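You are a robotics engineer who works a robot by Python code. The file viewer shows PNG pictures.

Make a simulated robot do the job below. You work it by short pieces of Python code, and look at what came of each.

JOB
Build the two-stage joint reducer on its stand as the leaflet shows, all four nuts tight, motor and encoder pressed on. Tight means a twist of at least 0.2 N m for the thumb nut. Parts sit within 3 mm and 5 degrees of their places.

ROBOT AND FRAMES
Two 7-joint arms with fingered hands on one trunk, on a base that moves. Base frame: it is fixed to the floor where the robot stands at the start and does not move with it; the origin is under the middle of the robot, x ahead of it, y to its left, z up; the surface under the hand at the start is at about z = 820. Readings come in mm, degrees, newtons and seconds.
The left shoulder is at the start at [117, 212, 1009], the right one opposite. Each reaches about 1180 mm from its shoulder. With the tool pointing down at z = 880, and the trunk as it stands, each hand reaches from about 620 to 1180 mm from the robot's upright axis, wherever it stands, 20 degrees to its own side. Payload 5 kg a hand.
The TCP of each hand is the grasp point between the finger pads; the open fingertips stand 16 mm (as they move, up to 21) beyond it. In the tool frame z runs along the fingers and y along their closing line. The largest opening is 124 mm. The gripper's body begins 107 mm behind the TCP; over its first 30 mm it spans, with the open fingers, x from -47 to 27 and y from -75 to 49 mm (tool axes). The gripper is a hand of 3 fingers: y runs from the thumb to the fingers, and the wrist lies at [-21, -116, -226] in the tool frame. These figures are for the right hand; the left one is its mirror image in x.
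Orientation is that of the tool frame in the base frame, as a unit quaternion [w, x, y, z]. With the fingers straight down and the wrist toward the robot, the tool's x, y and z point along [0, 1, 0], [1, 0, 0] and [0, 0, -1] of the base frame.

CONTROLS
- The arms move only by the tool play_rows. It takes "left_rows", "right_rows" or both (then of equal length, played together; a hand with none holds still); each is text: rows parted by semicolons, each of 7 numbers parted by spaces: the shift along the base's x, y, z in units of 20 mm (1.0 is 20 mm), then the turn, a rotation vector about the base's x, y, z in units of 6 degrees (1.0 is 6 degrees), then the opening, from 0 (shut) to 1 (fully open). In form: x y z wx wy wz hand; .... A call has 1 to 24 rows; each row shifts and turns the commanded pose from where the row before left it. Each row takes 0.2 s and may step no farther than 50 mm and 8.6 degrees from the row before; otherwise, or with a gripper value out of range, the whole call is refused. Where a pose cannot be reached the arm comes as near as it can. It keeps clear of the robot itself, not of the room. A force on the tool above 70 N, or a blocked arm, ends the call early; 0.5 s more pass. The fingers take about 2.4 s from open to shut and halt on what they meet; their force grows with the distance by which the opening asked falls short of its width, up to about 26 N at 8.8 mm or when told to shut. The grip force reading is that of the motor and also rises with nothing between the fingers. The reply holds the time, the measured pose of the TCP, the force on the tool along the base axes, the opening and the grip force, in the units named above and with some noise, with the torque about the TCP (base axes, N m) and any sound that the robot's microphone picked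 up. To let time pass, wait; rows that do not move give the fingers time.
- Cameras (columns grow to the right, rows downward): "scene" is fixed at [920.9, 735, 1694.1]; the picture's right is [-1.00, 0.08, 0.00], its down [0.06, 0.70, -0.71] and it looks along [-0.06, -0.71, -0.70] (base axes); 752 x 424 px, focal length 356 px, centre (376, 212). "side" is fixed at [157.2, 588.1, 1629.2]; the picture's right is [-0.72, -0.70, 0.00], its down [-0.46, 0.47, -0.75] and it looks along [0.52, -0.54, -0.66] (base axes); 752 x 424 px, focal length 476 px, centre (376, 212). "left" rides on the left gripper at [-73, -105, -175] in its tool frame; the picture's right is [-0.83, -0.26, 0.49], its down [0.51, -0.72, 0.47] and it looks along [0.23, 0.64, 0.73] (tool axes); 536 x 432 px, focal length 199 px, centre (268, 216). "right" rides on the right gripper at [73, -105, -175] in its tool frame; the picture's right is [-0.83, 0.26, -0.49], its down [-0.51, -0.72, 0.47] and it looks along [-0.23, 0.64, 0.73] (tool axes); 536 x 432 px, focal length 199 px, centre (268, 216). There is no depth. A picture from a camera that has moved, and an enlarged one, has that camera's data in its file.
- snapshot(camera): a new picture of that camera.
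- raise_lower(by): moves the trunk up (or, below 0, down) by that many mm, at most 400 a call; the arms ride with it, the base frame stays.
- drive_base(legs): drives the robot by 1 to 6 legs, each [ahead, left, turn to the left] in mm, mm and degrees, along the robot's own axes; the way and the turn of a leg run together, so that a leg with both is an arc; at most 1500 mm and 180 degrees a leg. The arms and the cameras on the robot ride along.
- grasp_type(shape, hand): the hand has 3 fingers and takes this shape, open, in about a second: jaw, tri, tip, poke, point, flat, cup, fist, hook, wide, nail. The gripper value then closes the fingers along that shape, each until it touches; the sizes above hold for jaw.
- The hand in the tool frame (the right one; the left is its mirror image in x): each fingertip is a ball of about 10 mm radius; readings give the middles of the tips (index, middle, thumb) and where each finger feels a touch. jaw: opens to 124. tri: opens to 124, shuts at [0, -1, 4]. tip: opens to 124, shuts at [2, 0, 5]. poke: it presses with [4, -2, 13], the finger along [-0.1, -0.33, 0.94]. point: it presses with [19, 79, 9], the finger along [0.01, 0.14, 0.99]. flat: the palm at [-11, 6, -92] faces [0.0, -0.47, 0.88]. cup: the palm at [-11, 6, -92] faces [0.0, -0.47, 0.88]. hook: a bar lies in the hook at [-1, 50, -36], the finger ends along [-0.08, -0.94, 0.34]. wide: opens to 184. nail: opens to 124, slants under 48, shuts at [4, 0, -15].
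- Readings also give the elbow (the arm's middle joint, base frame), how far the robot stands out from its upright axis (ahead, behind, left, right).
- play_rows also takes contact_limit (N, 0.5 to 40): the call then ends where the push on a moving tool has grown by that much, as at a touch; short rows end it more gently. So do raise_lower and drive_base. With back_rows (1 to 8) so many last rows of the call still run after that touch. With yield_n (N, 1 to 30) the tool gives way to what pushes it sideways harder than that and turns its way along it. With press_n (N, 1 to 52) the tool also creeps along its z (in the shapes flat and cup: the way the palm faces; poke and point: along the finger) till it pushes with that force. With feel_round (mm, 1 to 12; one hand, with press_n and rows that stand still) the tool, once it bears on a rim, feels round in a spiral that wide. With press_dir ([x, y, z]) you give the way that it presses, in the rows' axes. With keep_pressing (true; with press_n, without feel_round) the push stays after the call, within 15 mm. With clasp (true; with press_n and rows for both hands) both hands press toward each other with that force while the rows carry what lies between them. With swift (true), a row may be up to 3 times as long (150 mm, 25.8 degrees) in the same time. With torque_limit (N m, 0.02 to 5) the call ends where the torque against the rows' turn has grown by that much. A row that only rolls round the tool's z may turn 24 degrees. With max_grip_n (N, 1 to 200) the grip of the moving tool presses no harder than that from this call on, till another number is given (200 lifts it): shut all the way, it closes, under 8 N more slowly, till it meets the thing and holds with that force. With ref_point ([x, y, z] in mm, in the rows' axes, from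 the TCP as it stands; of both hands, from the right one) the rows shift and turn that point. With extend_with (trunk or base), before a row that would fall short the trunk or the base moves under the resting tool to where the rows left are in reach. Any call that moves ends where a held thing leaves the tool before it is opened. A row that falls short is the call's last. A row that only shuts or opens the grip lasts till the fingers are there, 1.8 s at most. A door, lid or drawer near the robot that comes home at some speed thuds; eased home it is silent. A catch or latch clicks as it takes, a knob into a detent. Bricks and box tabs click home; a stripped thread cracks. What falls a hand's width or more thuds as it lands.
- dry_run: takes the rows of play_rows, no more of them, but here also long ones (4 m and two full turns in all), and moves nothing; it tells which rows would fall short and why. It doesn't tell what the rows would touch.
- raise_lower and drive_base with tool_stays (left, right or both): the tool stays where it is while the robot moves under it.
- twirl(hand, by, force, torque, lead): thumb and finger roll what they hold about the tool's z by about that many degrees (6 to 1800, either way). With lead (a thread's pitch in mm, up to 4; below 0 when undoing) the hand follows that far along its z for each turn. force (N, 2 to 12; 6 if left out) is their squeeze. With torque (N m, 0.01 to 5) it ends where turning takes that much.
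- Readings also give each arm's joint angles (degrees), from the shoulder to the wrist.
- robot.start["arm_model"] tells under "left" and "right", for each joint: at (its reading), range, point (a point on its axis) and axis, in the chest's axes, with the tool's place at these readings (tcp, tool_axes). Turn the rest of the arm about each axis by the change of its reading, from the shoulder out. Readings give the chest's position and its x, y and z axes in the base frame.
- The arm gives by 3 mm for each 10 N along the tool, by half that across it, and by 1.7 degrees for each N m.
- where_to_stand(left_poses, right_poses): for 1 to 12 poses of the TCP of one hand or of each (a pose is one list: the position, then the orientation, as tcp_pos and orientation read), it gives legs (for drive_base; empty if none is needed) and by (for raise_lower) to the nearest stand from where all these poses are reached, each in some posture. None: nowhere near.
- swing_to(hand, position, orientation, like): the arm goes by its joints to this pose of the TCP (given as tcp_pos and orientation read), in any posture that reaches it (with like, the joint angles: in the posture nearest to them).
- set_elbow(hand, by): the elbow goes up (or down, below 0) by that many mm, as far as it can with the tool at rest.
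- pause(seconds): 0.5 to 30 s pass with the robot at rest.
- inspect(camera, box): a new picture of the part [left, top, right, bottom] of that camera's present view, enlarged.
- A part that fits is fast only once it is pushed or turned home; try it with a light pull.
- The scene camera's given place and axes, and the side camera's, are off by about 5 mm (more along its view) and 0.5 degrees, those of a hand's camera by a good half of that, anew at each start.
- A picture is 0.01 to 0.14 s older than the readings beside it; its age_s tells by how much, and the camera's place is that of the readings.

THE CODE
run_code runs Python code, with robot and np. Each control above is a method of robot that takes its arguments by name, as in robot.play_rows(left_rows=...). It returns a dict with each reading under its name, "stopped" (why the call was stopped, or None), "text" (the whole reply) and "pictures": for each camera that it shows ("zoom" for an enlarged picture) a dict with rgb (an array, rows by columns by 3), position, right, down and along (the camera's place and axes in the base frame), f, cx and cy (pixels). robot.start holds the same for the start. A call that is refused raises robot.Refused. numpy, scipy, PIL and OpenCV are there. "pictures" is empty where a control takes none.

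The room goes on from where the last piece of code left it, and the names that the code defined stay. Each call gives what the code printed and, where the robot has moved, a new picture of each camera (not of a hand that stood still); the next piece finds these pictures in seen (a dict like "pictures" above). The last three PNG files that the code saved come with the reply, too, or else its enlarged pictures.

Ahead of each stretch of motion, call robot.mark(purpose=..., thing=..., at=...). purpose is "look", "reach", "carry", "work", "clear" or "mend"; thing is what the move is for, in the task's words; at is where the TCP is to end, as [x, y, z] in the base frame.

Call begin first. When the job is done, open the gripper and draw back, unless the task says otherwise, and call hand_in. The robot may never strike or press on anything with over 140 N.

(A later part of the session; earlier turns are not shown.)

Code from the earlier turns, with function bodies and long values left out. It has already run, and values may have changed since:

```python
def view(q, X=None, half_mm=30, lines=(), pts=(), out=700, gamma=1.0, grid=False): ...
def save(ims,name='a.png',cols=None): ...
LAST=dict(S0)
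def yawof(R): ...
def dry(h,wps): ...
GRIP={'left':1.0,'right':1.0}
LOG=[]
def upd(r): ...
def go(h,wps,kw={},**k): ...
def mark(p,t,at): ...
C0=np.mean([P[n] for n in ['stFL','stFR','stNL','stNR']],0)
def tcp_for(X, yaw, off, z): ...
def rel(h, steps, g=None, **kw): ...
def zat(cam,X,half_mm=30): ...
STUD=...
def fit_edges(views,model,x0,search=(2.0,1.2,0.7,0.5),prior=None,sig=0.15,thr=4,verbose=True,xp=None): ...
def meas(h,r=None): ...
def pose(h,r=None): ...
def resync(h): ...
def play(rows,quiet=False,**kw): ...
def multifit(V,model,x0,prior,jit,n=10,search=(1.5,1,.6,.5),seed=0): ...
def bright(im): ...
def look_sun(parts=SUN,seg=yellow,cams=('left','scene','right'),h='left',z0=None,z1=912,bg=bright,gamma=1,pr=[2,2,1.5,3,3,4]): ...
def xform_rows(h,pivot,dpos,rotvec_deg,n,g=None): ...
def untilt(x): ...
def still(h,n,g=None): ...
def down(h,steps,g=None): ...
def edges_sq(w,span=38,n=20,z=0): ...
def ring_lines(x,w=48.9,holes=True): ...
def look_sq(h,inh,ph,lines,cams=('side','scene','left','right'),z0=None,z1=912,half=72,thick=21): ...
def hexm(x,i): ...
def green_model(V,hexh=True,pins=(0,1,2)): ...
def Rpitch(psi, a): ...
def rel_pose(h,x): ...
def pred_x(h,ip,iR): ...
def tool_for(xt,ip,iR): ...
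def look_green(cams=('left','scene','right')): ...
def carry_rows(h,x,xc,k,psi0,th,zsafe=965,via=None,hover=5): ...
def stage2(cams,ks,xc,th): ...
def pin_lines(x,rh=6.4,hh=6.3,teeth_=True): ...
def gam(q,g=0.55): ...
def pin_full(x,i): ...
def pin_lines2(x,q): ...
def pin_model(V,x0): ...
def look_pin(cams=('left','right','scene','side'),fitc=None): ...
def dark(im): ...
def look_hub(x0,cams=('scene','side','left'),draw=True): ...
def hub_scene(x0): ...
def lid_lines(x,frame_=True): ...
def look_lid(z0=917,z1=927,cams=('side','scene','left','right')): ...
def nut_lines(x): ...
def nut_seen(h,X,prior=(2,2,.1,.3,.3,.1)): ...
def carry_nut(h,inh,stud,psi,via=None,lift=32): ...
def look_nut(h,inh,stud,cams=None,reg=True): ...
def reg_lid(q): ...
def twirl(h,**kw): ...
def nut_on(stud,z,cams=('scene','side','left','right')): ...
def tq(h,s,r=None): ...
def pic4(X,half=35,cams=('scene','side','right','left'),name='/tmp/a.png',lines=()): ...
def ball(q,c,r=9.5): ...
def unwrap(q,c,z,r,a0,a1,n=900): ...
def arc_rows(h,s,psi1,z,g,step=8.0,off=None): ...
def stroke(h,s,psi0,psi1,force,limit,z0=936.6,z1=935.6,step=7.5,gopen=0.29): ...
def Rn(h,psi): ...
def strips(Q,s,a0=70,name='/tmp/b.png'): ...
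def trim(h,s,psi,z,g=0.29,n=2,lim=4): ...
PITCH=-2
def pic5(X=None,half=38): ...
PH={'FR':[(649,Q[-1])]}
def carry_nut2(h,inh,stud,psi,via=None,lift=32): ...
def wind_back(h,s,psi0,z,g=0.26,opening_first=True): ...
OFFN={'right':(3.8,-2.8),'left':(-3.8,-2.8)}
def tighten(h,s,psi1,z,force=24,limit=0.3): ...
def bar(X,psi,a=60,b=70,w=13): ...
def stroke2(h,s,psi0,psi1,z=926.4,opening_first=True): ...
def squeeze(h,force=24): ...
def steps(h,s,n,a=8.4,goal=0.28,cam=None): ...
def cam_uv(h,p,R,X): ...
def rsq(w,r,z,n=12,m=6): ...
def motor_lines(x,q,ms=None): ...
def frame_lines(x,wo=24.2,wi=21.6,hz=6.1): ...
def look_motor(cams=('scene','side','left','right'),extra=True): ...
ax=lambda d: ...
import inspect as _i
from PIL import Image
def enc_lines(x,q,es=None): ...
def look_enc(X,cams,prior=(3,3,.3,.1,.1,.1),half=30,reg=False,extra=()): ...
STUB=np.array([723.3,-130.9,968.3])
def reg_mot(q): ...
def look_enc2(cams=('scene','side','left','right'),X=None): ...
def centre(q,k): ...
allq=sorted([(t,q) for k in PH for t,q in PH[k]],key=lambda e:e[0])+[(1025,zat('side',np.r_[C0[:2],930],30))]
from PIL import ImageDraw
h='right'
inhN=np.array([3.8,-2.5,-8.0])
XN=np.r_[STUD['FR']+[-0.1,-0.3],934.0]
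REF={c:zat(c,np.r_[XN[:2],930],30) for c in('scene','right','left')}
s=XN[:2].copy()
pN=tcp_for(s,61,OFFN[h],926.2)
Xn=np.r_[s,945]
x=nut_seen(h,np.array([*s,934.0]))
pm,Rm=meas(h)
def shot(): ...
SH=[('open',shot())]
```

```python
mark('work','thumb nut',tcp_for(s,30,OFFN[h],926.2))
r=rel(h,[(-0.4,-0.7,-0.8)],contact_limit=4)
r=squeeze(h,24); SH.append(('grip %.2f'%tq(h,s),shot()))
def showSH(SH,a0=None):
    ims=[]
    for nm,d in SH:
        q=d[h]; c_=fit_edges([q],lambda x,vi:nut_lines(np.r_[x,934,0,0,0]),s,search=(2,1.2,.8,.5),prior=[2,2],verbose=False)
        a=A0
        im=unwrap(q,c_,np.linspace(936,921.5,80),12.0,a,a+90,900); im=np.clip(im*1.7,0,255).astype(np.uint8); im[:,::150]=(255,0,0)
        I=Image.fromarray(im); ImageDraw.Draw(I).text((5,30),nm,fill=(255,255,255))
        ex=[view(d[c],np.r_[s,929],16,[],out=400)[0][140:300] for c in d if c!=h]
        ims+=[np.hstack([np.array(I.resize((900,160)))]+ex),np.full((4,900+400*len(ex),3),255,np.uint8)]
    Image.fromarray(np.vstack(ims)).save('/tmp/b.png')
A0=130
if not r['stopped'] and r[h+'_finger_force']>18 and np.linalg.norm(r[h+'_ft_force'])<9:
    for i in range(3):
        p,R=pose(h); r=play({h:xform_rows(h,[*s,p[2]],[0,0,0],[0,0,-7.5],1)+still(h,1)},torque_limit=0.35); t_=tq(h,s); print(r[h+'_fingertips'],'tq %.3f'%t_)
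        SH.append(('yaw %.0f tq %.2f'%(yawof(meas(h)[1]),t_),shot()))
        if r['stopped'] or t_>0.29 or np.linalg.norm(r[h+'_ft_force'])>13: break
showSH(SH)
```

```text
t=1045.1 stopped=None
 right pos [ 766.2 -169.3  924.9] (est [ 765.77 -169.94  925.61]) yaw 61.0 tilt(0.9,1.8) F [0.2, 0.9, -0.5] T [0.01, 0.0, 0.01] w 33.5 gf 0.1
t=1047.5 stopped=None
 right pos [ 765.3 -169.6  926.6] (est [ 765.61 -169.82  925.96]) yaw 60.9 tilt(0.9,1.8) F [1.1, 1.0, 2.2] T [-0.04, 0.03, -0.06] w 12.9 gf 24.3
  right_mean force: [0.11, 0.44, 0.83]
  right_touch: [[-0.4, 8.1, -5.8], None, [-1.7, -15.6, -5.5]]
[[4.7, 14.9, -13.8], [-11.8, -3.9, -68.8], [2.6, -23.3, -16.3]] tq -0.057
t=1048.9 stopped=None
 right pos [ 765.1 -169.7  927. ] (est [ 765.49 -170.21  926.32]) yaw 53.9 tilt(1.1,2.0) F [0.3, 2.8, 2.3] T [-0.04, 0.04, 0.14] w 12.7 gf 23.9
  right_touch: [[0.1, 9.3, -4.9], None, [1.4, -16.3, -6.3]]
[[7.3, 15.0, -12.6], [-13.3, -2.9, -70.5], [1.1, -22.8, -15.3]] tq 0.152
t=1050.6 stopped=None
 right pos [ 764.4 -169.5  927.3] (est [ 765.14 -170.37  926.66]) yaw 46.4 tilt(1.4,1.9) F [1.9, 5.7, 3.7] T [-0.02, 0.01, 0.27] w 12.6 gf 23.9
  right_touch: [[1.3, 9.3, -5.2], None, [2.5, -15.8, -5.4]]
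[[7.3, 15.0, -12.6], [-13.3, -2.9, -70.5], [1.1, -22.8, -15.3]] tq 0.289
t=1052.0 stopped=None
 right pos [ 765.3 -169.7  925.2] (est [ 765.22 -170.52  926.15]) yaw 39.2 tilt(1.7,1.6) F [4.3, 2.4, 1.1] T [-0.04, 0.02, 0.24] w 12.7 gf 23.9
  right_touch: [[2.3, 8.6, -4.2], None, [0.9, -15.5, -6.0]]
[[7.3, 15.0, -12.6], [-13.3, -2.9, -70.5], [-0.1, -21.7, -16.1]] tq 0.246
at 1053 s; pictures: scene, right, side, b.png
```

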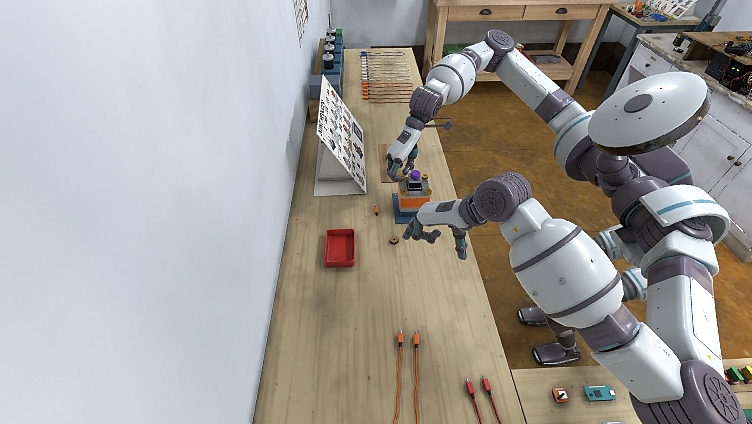

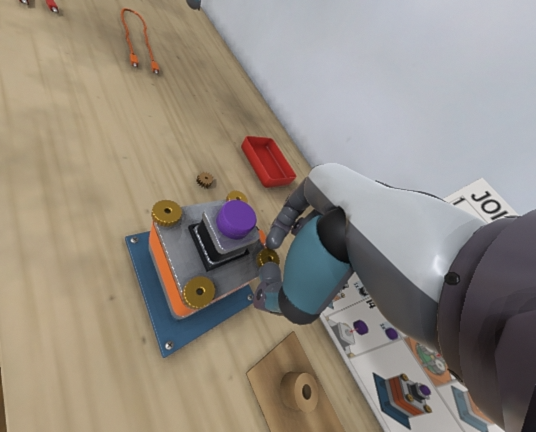

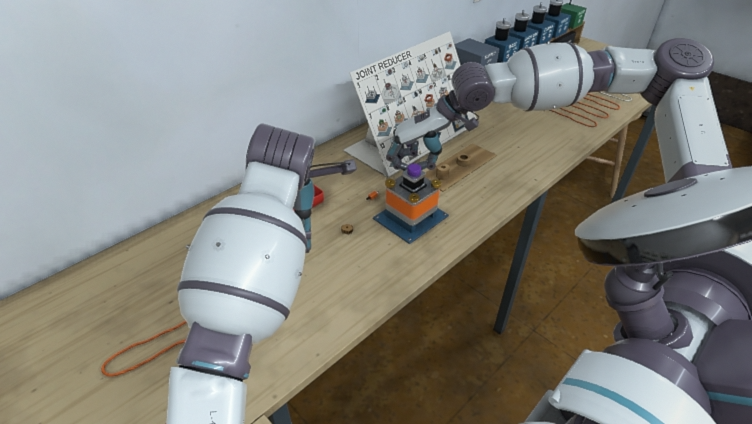

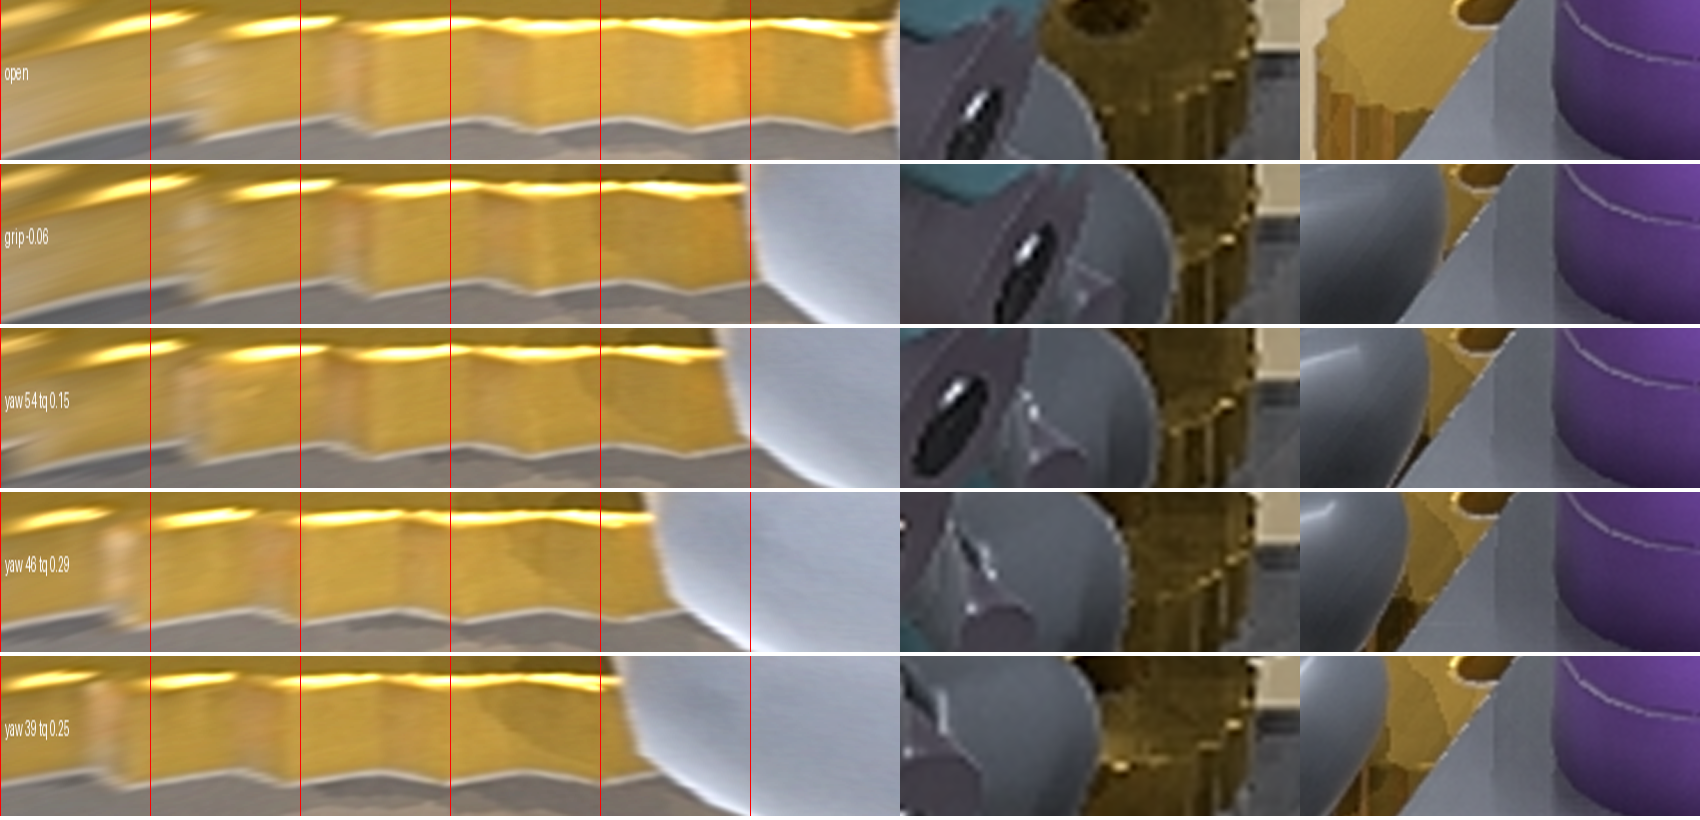

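```python
def cmp3(extra=[]):
    qn=zat('side',np.r_[C0[:2],930],30); outs=[]
    for k in ('NL','FL','NR'):
        ims=[]
        for t,q in [PH[k][-1],allq[-1]]+extra+[(LAST['time_s'],qn)]:
            a0=np.degrees(np.arctan2(*(q['position'][:2]-STUD[k])[::-1]))-45
            im=unwrap(q,STUD[k]+[-.3,-.08],np.linspace(936,923,70),12.2,a0,a0+90,900); im=np.clip(im*1.6,0,255).astype(np.uint8); im[:,::150]=(255,0,0)
            I=Image.fromarray(im); ImageDraw.Draw(I).text((5,30),'%s %.0f'%(k,t),fill=(255,255,255)); ims+=[np.array(I),np.full((3,900,3),255,np.uint8)]
        outs+=ims+[np.full((14,900,3),255,np.uint8)]
    Image.fromarray(np.vstack(outs)).save('/tmp/b.png'); return qn
q1053=cmp3()
```

```text
at 1055 s; pictures: b.png
```

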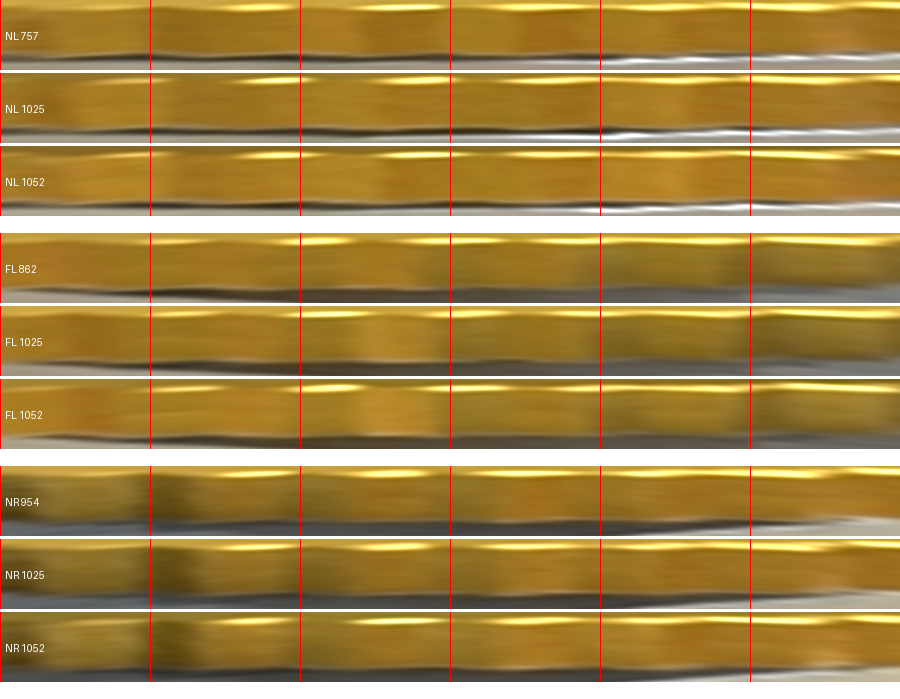

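```python
mark('clear','thumb nut',(705,-440,990))
r=play({h:still(h,1,0.27)}); SH.append(('released',shot()))
if not r['stopped'] and np.linalg.norm(r[h+'_ft_force'])<4:
    resync(h); p,R=pose(h)
    r=go(h,[(p+[0,0,62],None,0.3),(p+[-5,-90,70],None,0.45),((705,-440,990),28,1.0)],rad=25)
showSH(SH[-3:])
FR1={c:zat(c,np.r_[s,930],30) for c in('scene','right','left')}
save([view(D[c],np.r_[s,930],18,[],out=560) for D in (REF,FR1) for c in D],'/tmp/a.png',3)
```

```text
t=1057.4 stopped=None
 right pos [ 767.8 -171.5  926.4] (est [ 766.12 -170.87  926.24]) yaw 39.5 tilt(1.7,1.6) F [-0.4, 0.4, -0.2] T [-0.03, -0.01, 0.01] w 34.2 gf 0.0
  right_mean force: [0.83, -0.22, 0.38]
t=1060.8 stopped=None
 right pos [ 701.7 -437.3  985.1] (est [ 701.7 -437.3  985.1]) yaw 27.3 tilt(-0.1,-0.1) F [-0.4, -0.4, 0.3] T [0.0, 0.0, -0.01] w 78.7 gf 0.0
at 1063 s; pictures: scene, right, side, b.png, a.png
```

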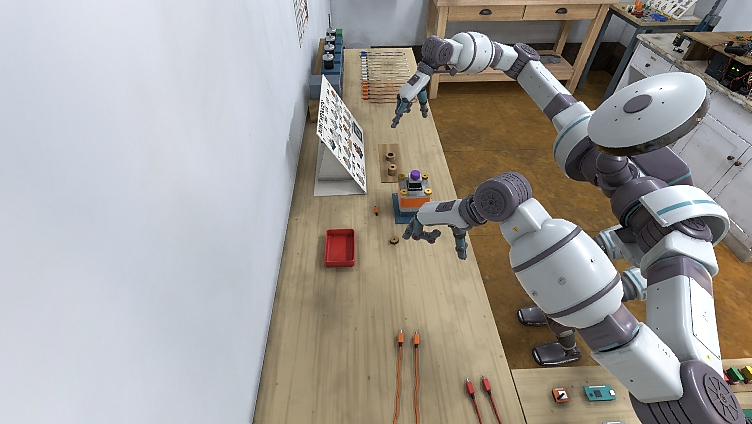

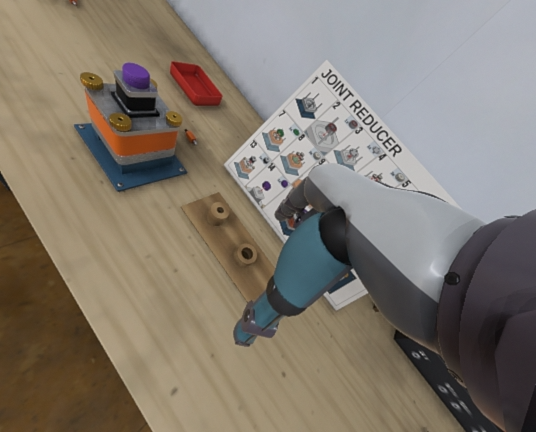

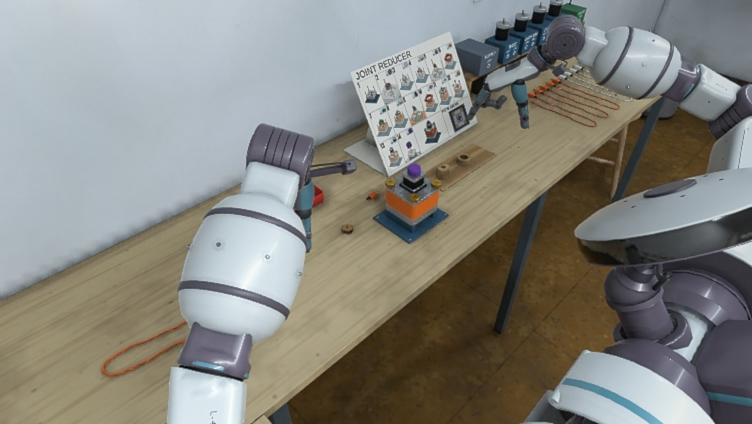

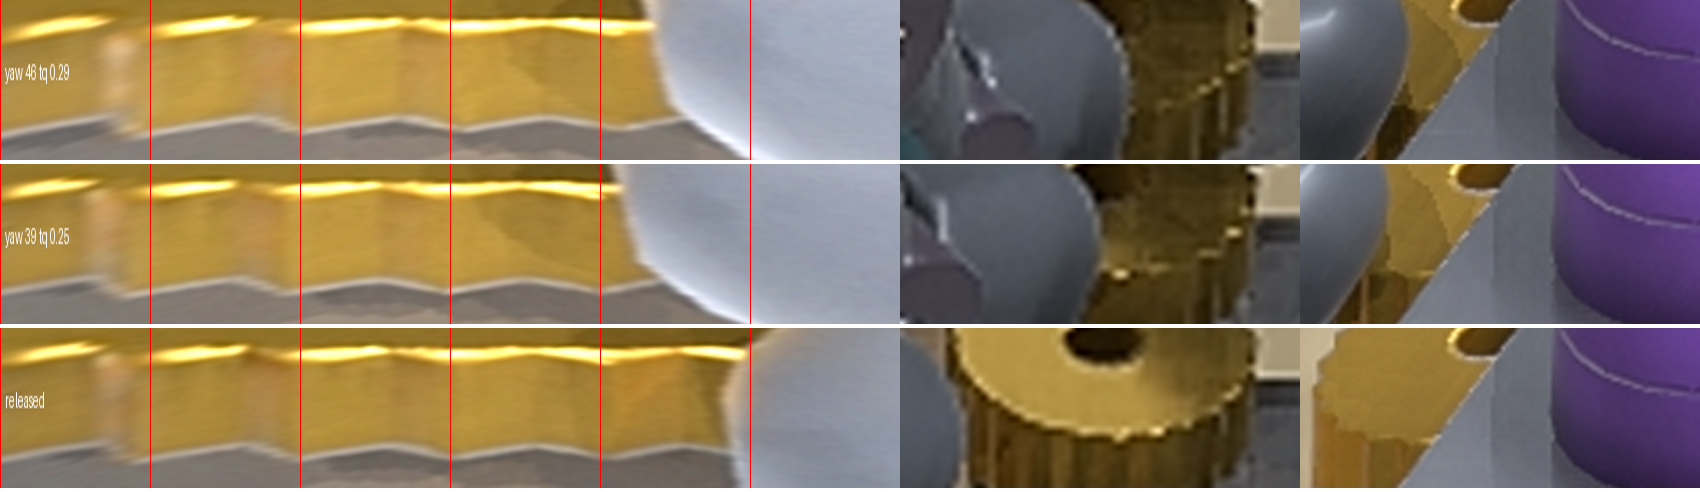

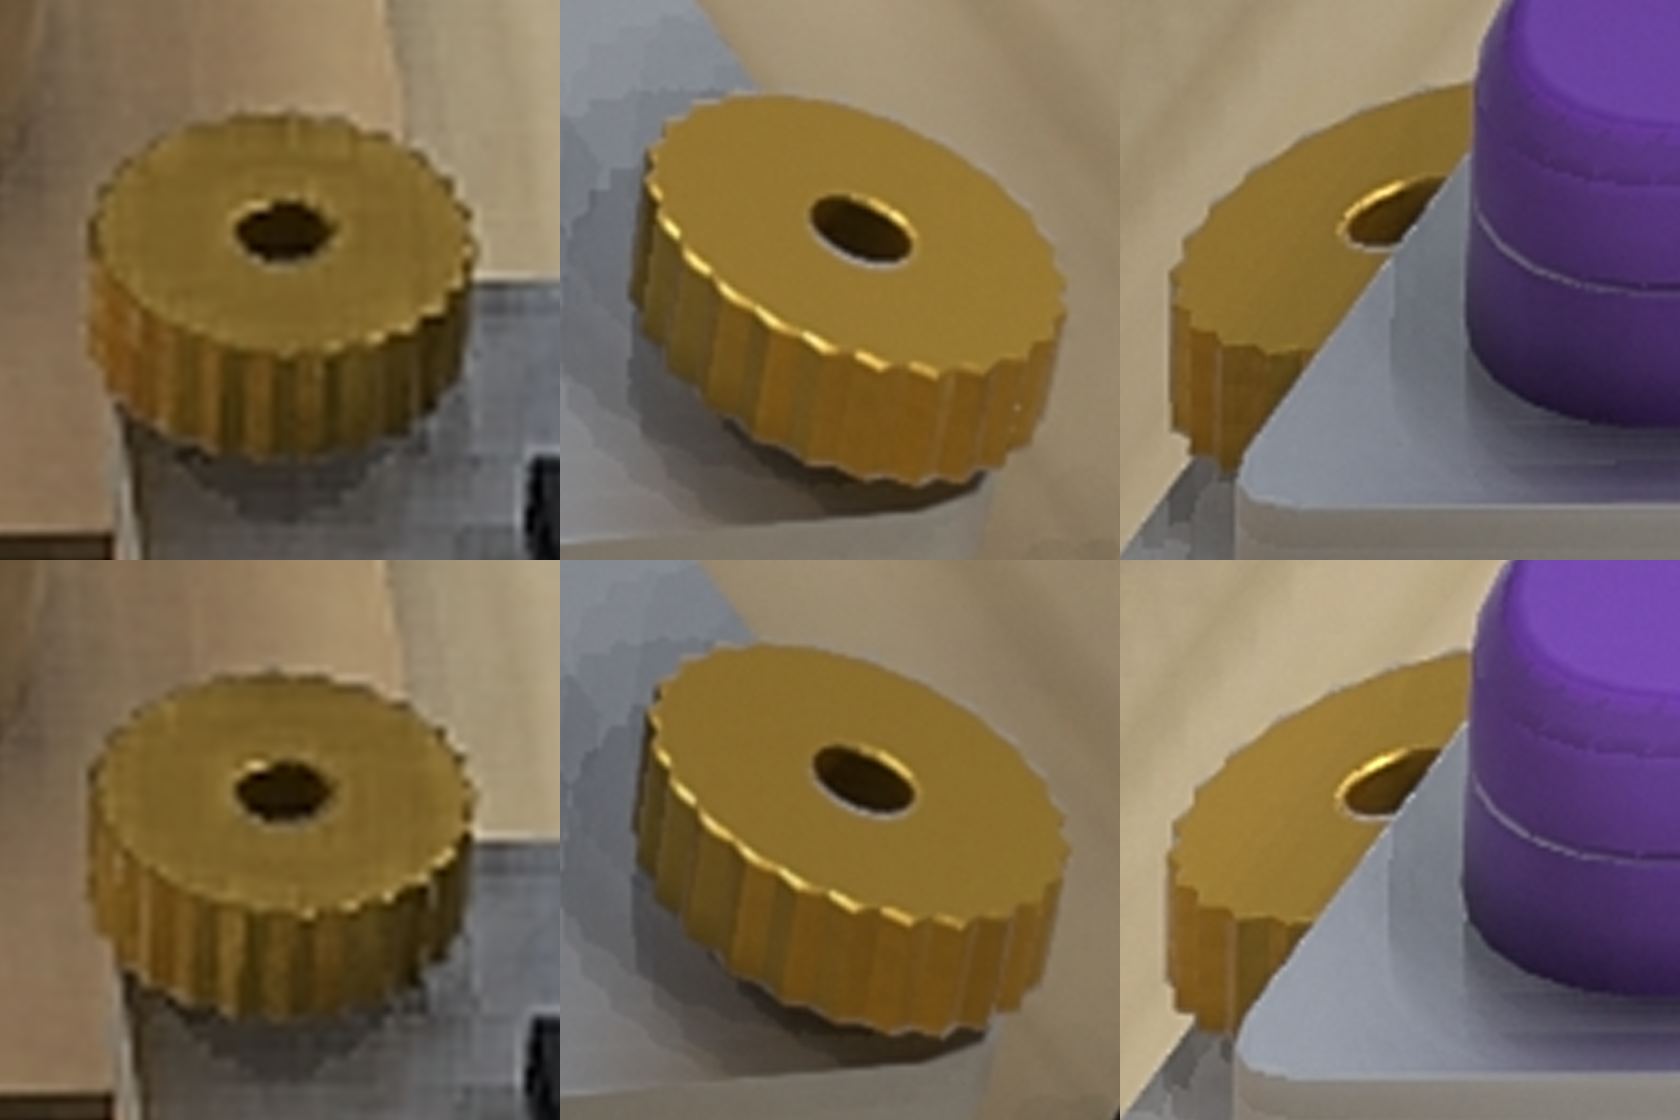

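```python
sFR=s.copy(); h='left'; s=STUD['FL']+[-0.2,0.05]
pN=tcp_for(s,-29,OFFN[h],926.2); print(pN)
mark('reach','thumb nut',pN)
r=go(h,[(pN+[0,90,70],Rn(h,-29),0.27),(pN+[0,0,52],Rn(h,-29),0.27),(pN+[0,0,17],Rn(h,-29),0.27)],rad=30,vmax=28)
x=nut_seen(h,np.array([*s,934.0])); pm,Rm=meas(h); print('vs measured',Rm.inv().apply(x[:3]-pm))
Xn=np.r_[s,945]; pic5(Xn,55)
```

```text
[767.84 -90.83 926.2 ]
t=1066.4 stopped=None
 left pos [768.8 -91.4 942. ] (est [768.17 -91.03 942.78]) yaw -28.9 tilt(1.9,-0.9) F [0.0, 0.5, -0.6] T [0.02, 0.01, 0.01] w 34.2 gf 0.1
fit [764.06 -92.07 934.     0.     0.13  -0.  ] inliers 59
seen [-2.91 -3.4   8.66] BA [-3.8  -3.9   8.64] [[-4.3, 27.0, -14.3], [12.6, -4.4, -55.9], [-2.8, -27.9, -16.0]]
vs measured [-2.9  -4.11  7.85]
at 1069 s; pictures: scene, left, side, c.png, a.png
```

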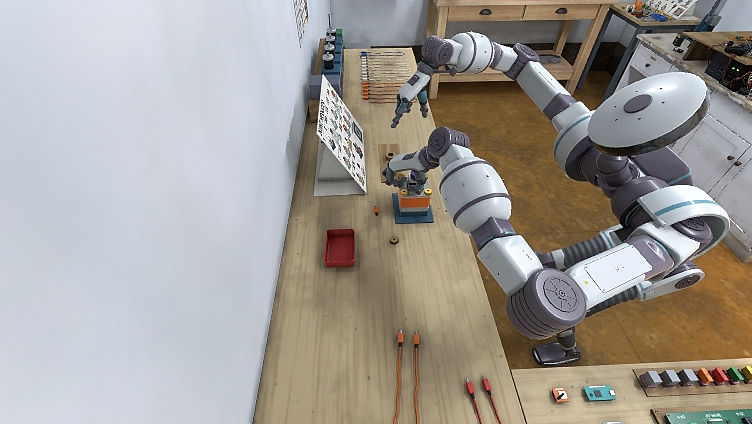

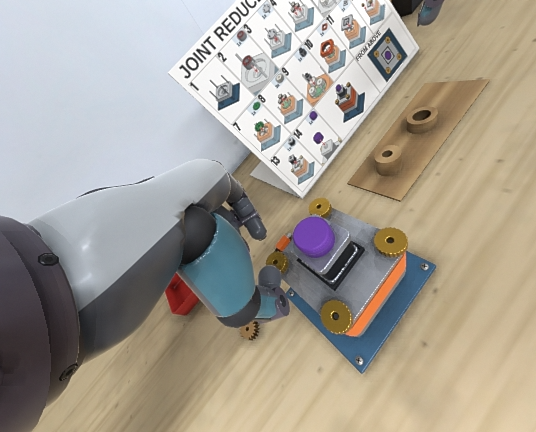

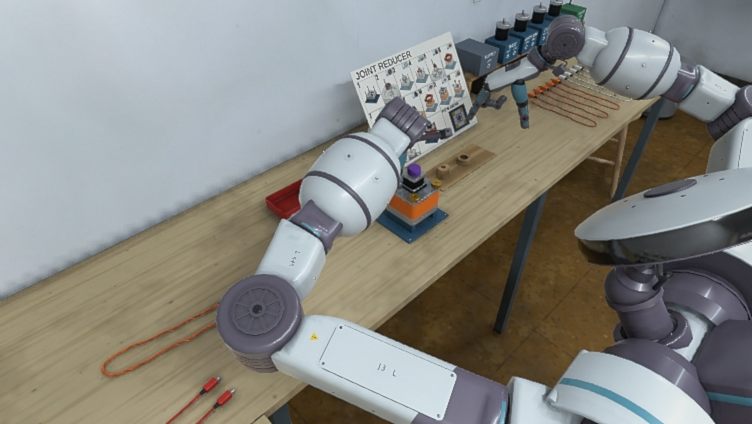

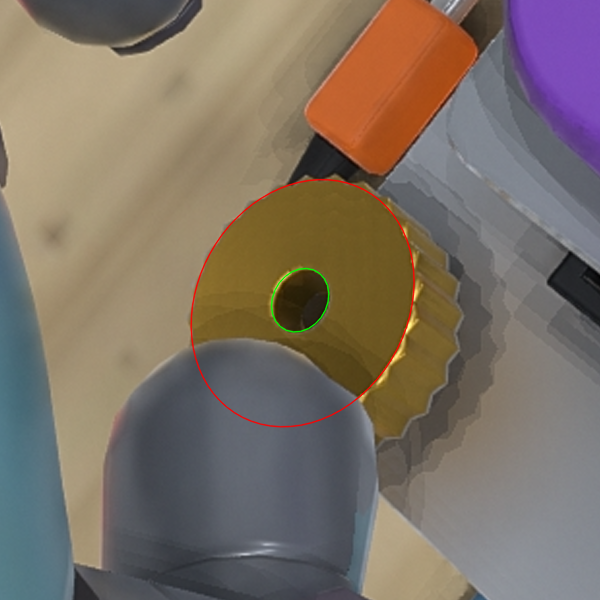

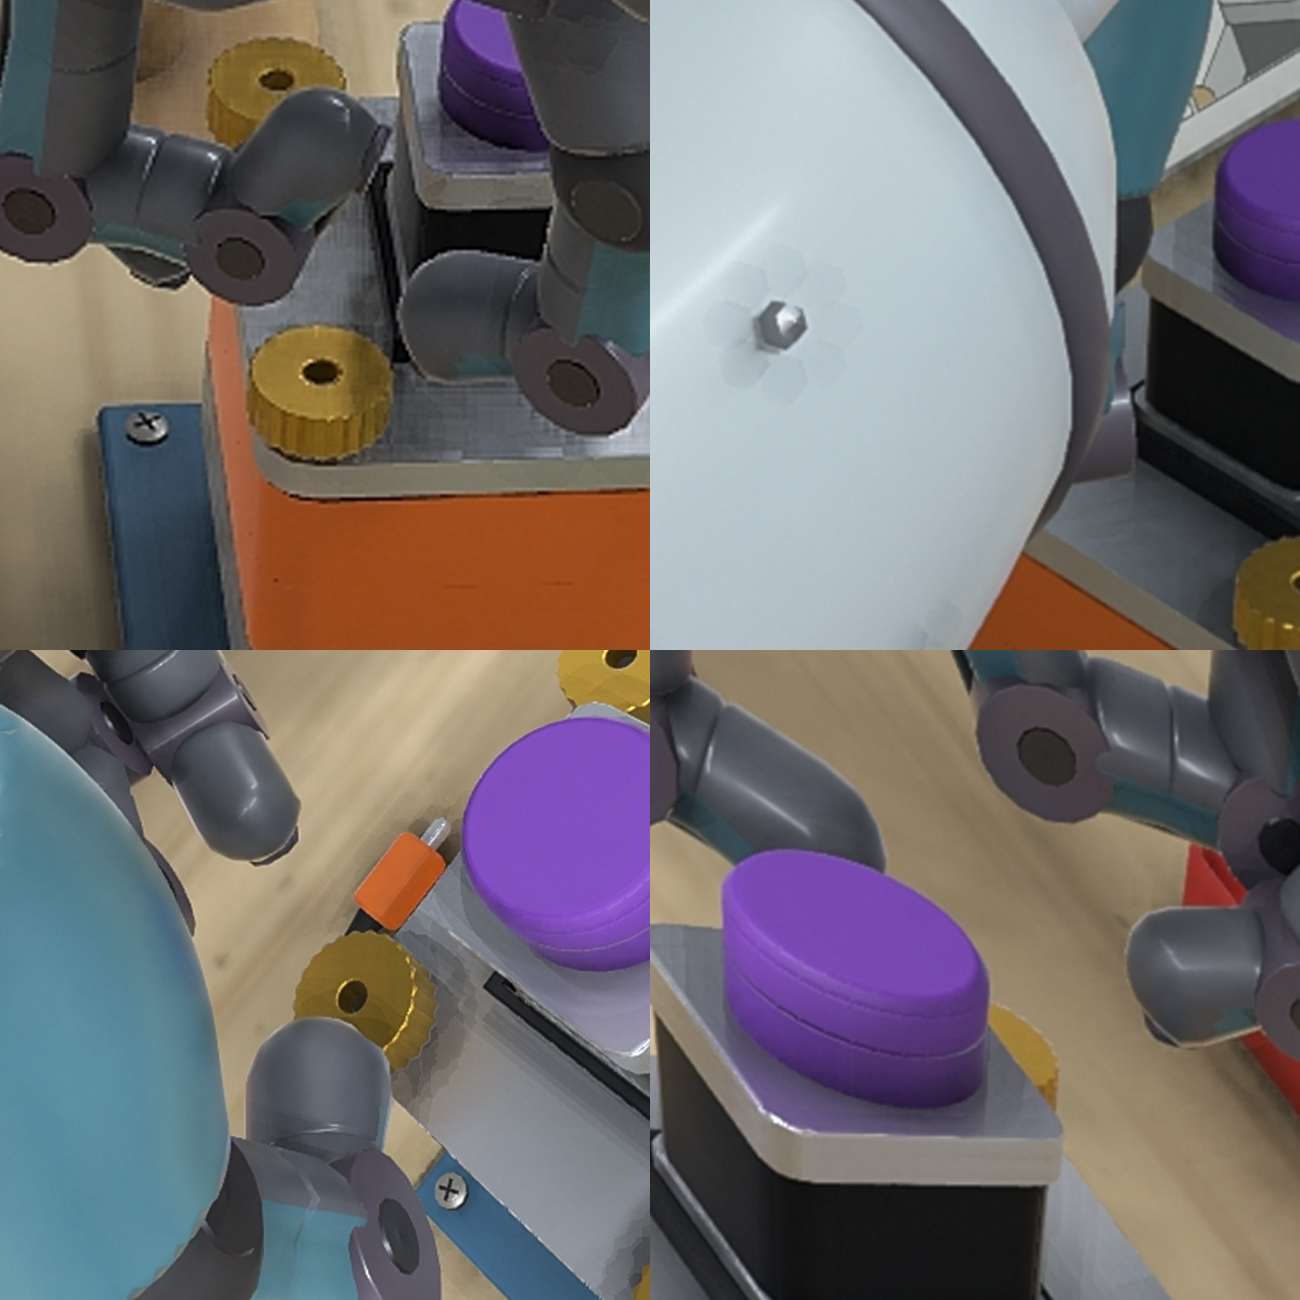

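```python
r=rel(h,[(0.1,0.6,-4.5),(0,0,-4.5),(0,0,-4.2),(0,0,-3.6)],contact_limit=4)
x=nut_seen(h,np.array([*s,934.0])); pm,Rm=meas(h); print('vs measured',Rm.inv().apply(x[:3]-pm))
def shot():
    return {c:zat(c,np.r_[s,930],26) for c in(h,'scene')}
SH=[('open',shot())]
```

```text
t=1072.8 stopped=None
 left pos [767.8 -89.8 924. ] (est [768.11 -90.21 925.29]) yaw -28.9 tilt(2.0,-1.1) F [-0.4, 0.6, -0.1] T [-0.03, -0.01, -0.02] w 34.2 gf 0.0
fit [764.16 -92.13 934.01   0.08   0.12  -0.  ] inliers 76
seen [-3.58 -2.2  -8.81] BA [-4.47 -2.81 -8.83] [[-4.3, 27.0, -14.3], [12.6, -4.4, -55.9], [-2.8, -27.9, -16.0]]
vs measured [ -3.8   -1.67 -10.08]
at 1075 s; pictures: scene, left, side, c.png
```

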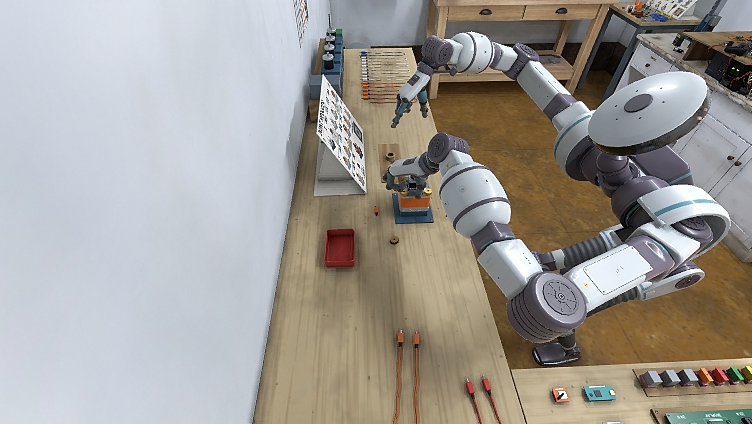

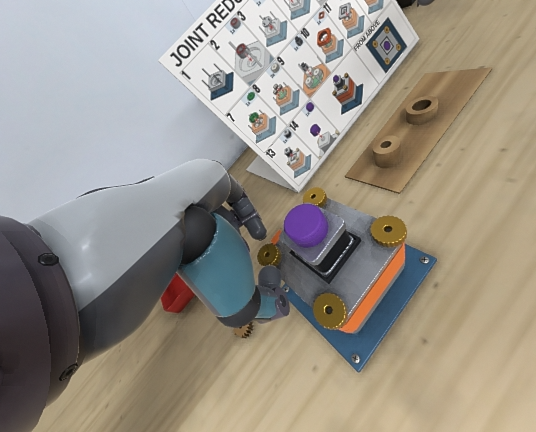

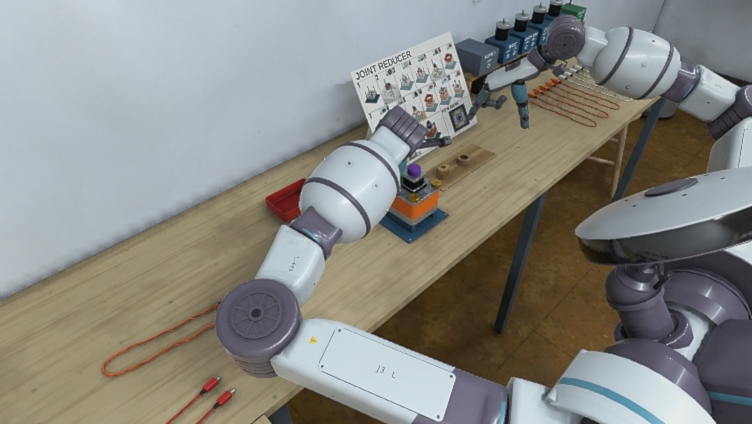

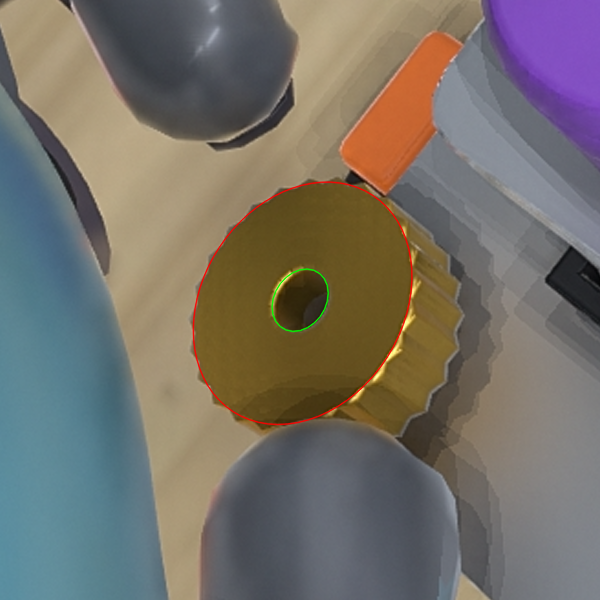

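```python
mark('work','thumb nut',tcp_for(s,-52,OFFN[h],926.2))
r=rel(h,[(0.6,-0.3,1.4)],contact_limit=4)
r=squeeze(h,25); SH.append(('grip %.2f'%tq(h,s),shot()))
A0=150
if not r['stopped'] and r[h+'_finger_force']>18 and np.linalg.norm(r[h+'_ft_force'])<9:
    for i in range(3):
        p,R=pose(h); r=play({h:xform_rows(h,[*s,p[2]],[0,0,0],[0,0,-7.5],1)+still(h,1)},torque_limit=0.35); t_=tq(h,s); print(r[h+'_fingertips'],'tq %.3f'%t_)
        SH.append(('yaw %.0f tq %.2f'%(yawof(meas(h)[1]),t_),shot()))
        if r['stopped'] or t_>0.29 or np.linalg.norm(r[h+'_ft_force'])>13: break
showSH(SH)
```

```text
t=1076.4 stopped=None
 left pos [767.8 -90.8 926.3] (est [768.39 -90.61 926.55]) yaw -28.9 tilt(1.9,-1.2) F [-0.5, -0.1, 0.5] T [-0.01, 0.01, 0.02] w 34.2 gf 0.1
t=1081.0 stopped=None
 left pos [770.2 -88.5 926.7] (est [769.09 -89.86 926.74]) yaw -28.7 tilt(2.0,-1.1) F [2.1, 5.4, 2.5] T [-0.07, 0.0, 0.15] w 12.5 gf 24.7
  left_mean force: [1.81, 1.62, 1.81]
  left_touch: [[-6.1, 10.1, -5.5], None, [-6.2, -14.2, -6.1]]
[[-8.4, 16.0, -13.2], [11.8, -3.1, -70.6], [-5.6, -21.2, -16.0]] tq 0.179
t=1082.4 stopped=None
 left pos [769.7 -87.6 927.3] (est [769.5  -89.58 926.94]) yaw -35.7 tilt(1.8,-1.2) F [2.0, 2.9, 2.9] T [-0.05, 0.02, 0.34] w 12.0 gf 24.6
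  left_touch: [[-9.1, 10.4, -4.5], None, [-3.8, -14.2, -4.9]]
[[-8.4, 16.0, -13.2], [11.8, -3.1, -70.6], [-6.0, -21.0, -15.0]] tq 0.349
at 1083 s; pictures: scene, left, side, b.png
```

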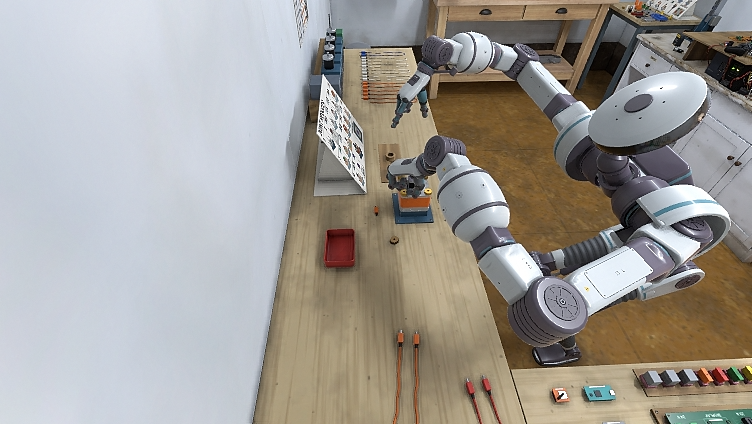

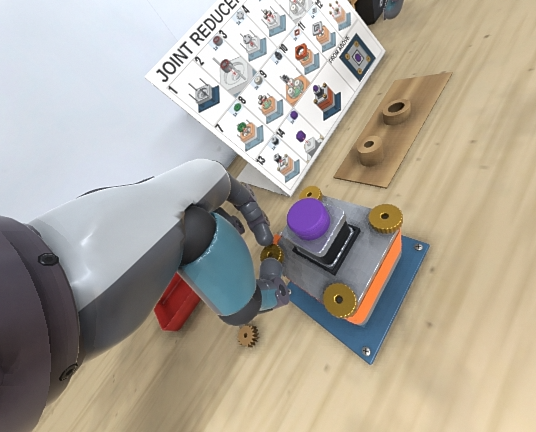

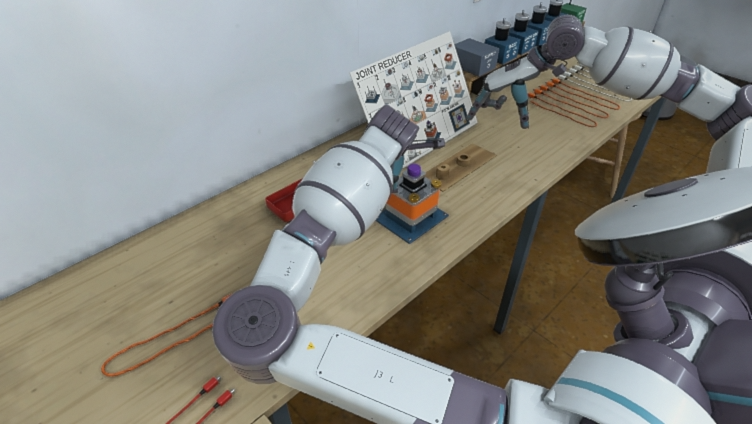

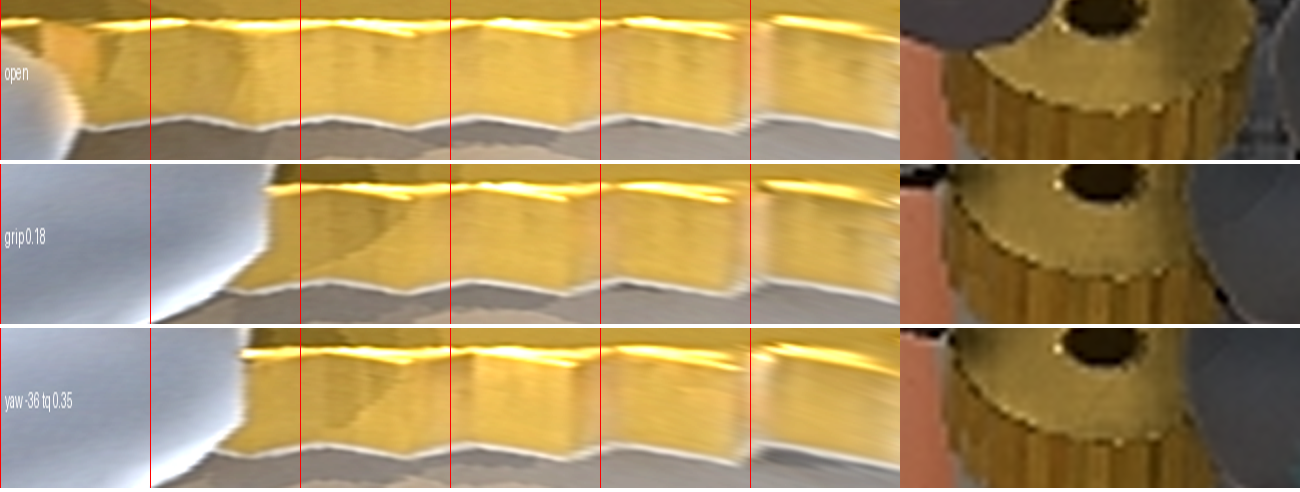

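```python
mark('clear','thumb nut',(735,200,1020))
r=play({h:still(h,1,0.27)}); SH.append(('released',shot()))
if not r['stopped'] and np.linalg.norm(r[h+'_ft_force'])<4:
    resync(h); p,R=pose(h)
    r=go(h,[(p+[0,0,62],None,0.3),(p+[0,90,76],None,0.5),((735,200,1020),-30,1.0)],rad=25,kw=dict(max_grip_n=200))
qEnd=cmp3()
FR2=zat('scene',np.r_[sFR,930],30)
V2=[zat(c,np.r_[STUB[:2],915],100) for c in('scene','side','left','right')]
ims=[view(q,np.r_[STUB[:2],915],90,[],out=560) for q in V2]+[view(q,np.r_[sFR,930],18,[],out=560) for q in (FR1['scene'],FR2)]
save(ims,'/tmp/a.png',3)
X=np.r_[STUB[:2],977.8]
V=[reg_mot(zat(c_,np.r_[STUB[:2],952],75 if c_ in('left','right') else 60)) for c_ in ('scene','side','left','right')]
x=multifit(V,lambda y,vi:enc_lines(y,V[vi]),np.r_[X,0,0,0],(2,2,2,3,3,.1),np.array([.5,.5,.5,.5,.5,0]),n=3)
print([ (l['time_s'],l['heard']) for l in LOG if 'heard' in l and l['time_s']>600])
```

```text
t=1085.5 stopped=None
 left pos [769.8 -87.6 927.3] (est [769.61 -88.89 927.06]) yaw -35.7 tilt(1.7,-1.2) F [-0.5, -0.4, -0.3] T [0.02, 0.0, 0.03] w 33.4 gf 0.1
  left_mean force: [0.15, -0.08, 0.14]
t=1088.8 stopped=None
 left pos [ 733.4  194.3 1018.4] (est [ 733.4  194.3 1018.4]) yaw -30.9 tilt(0.1,-0.4) F [0.3, 0.4, 0.6] T [0.01, -0.02, 0.03] w 78.1 gf 0.2
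reg scene [0.56 1.76 1.61] 150
reg side [-1.92  2.39  2.28] 133
reg left [-0.1   2.14  0.28] 152
reg right [-1.54 -1.8   1.21] 129
fit [ 723.41 -130.97  977.71   -0.15    0.09    0.  ] inliers 304
[(968.4, 'snap'), (992.5, 'snap')]
at 1094 s; pictures: scene, left, side, b.png, a.png
```

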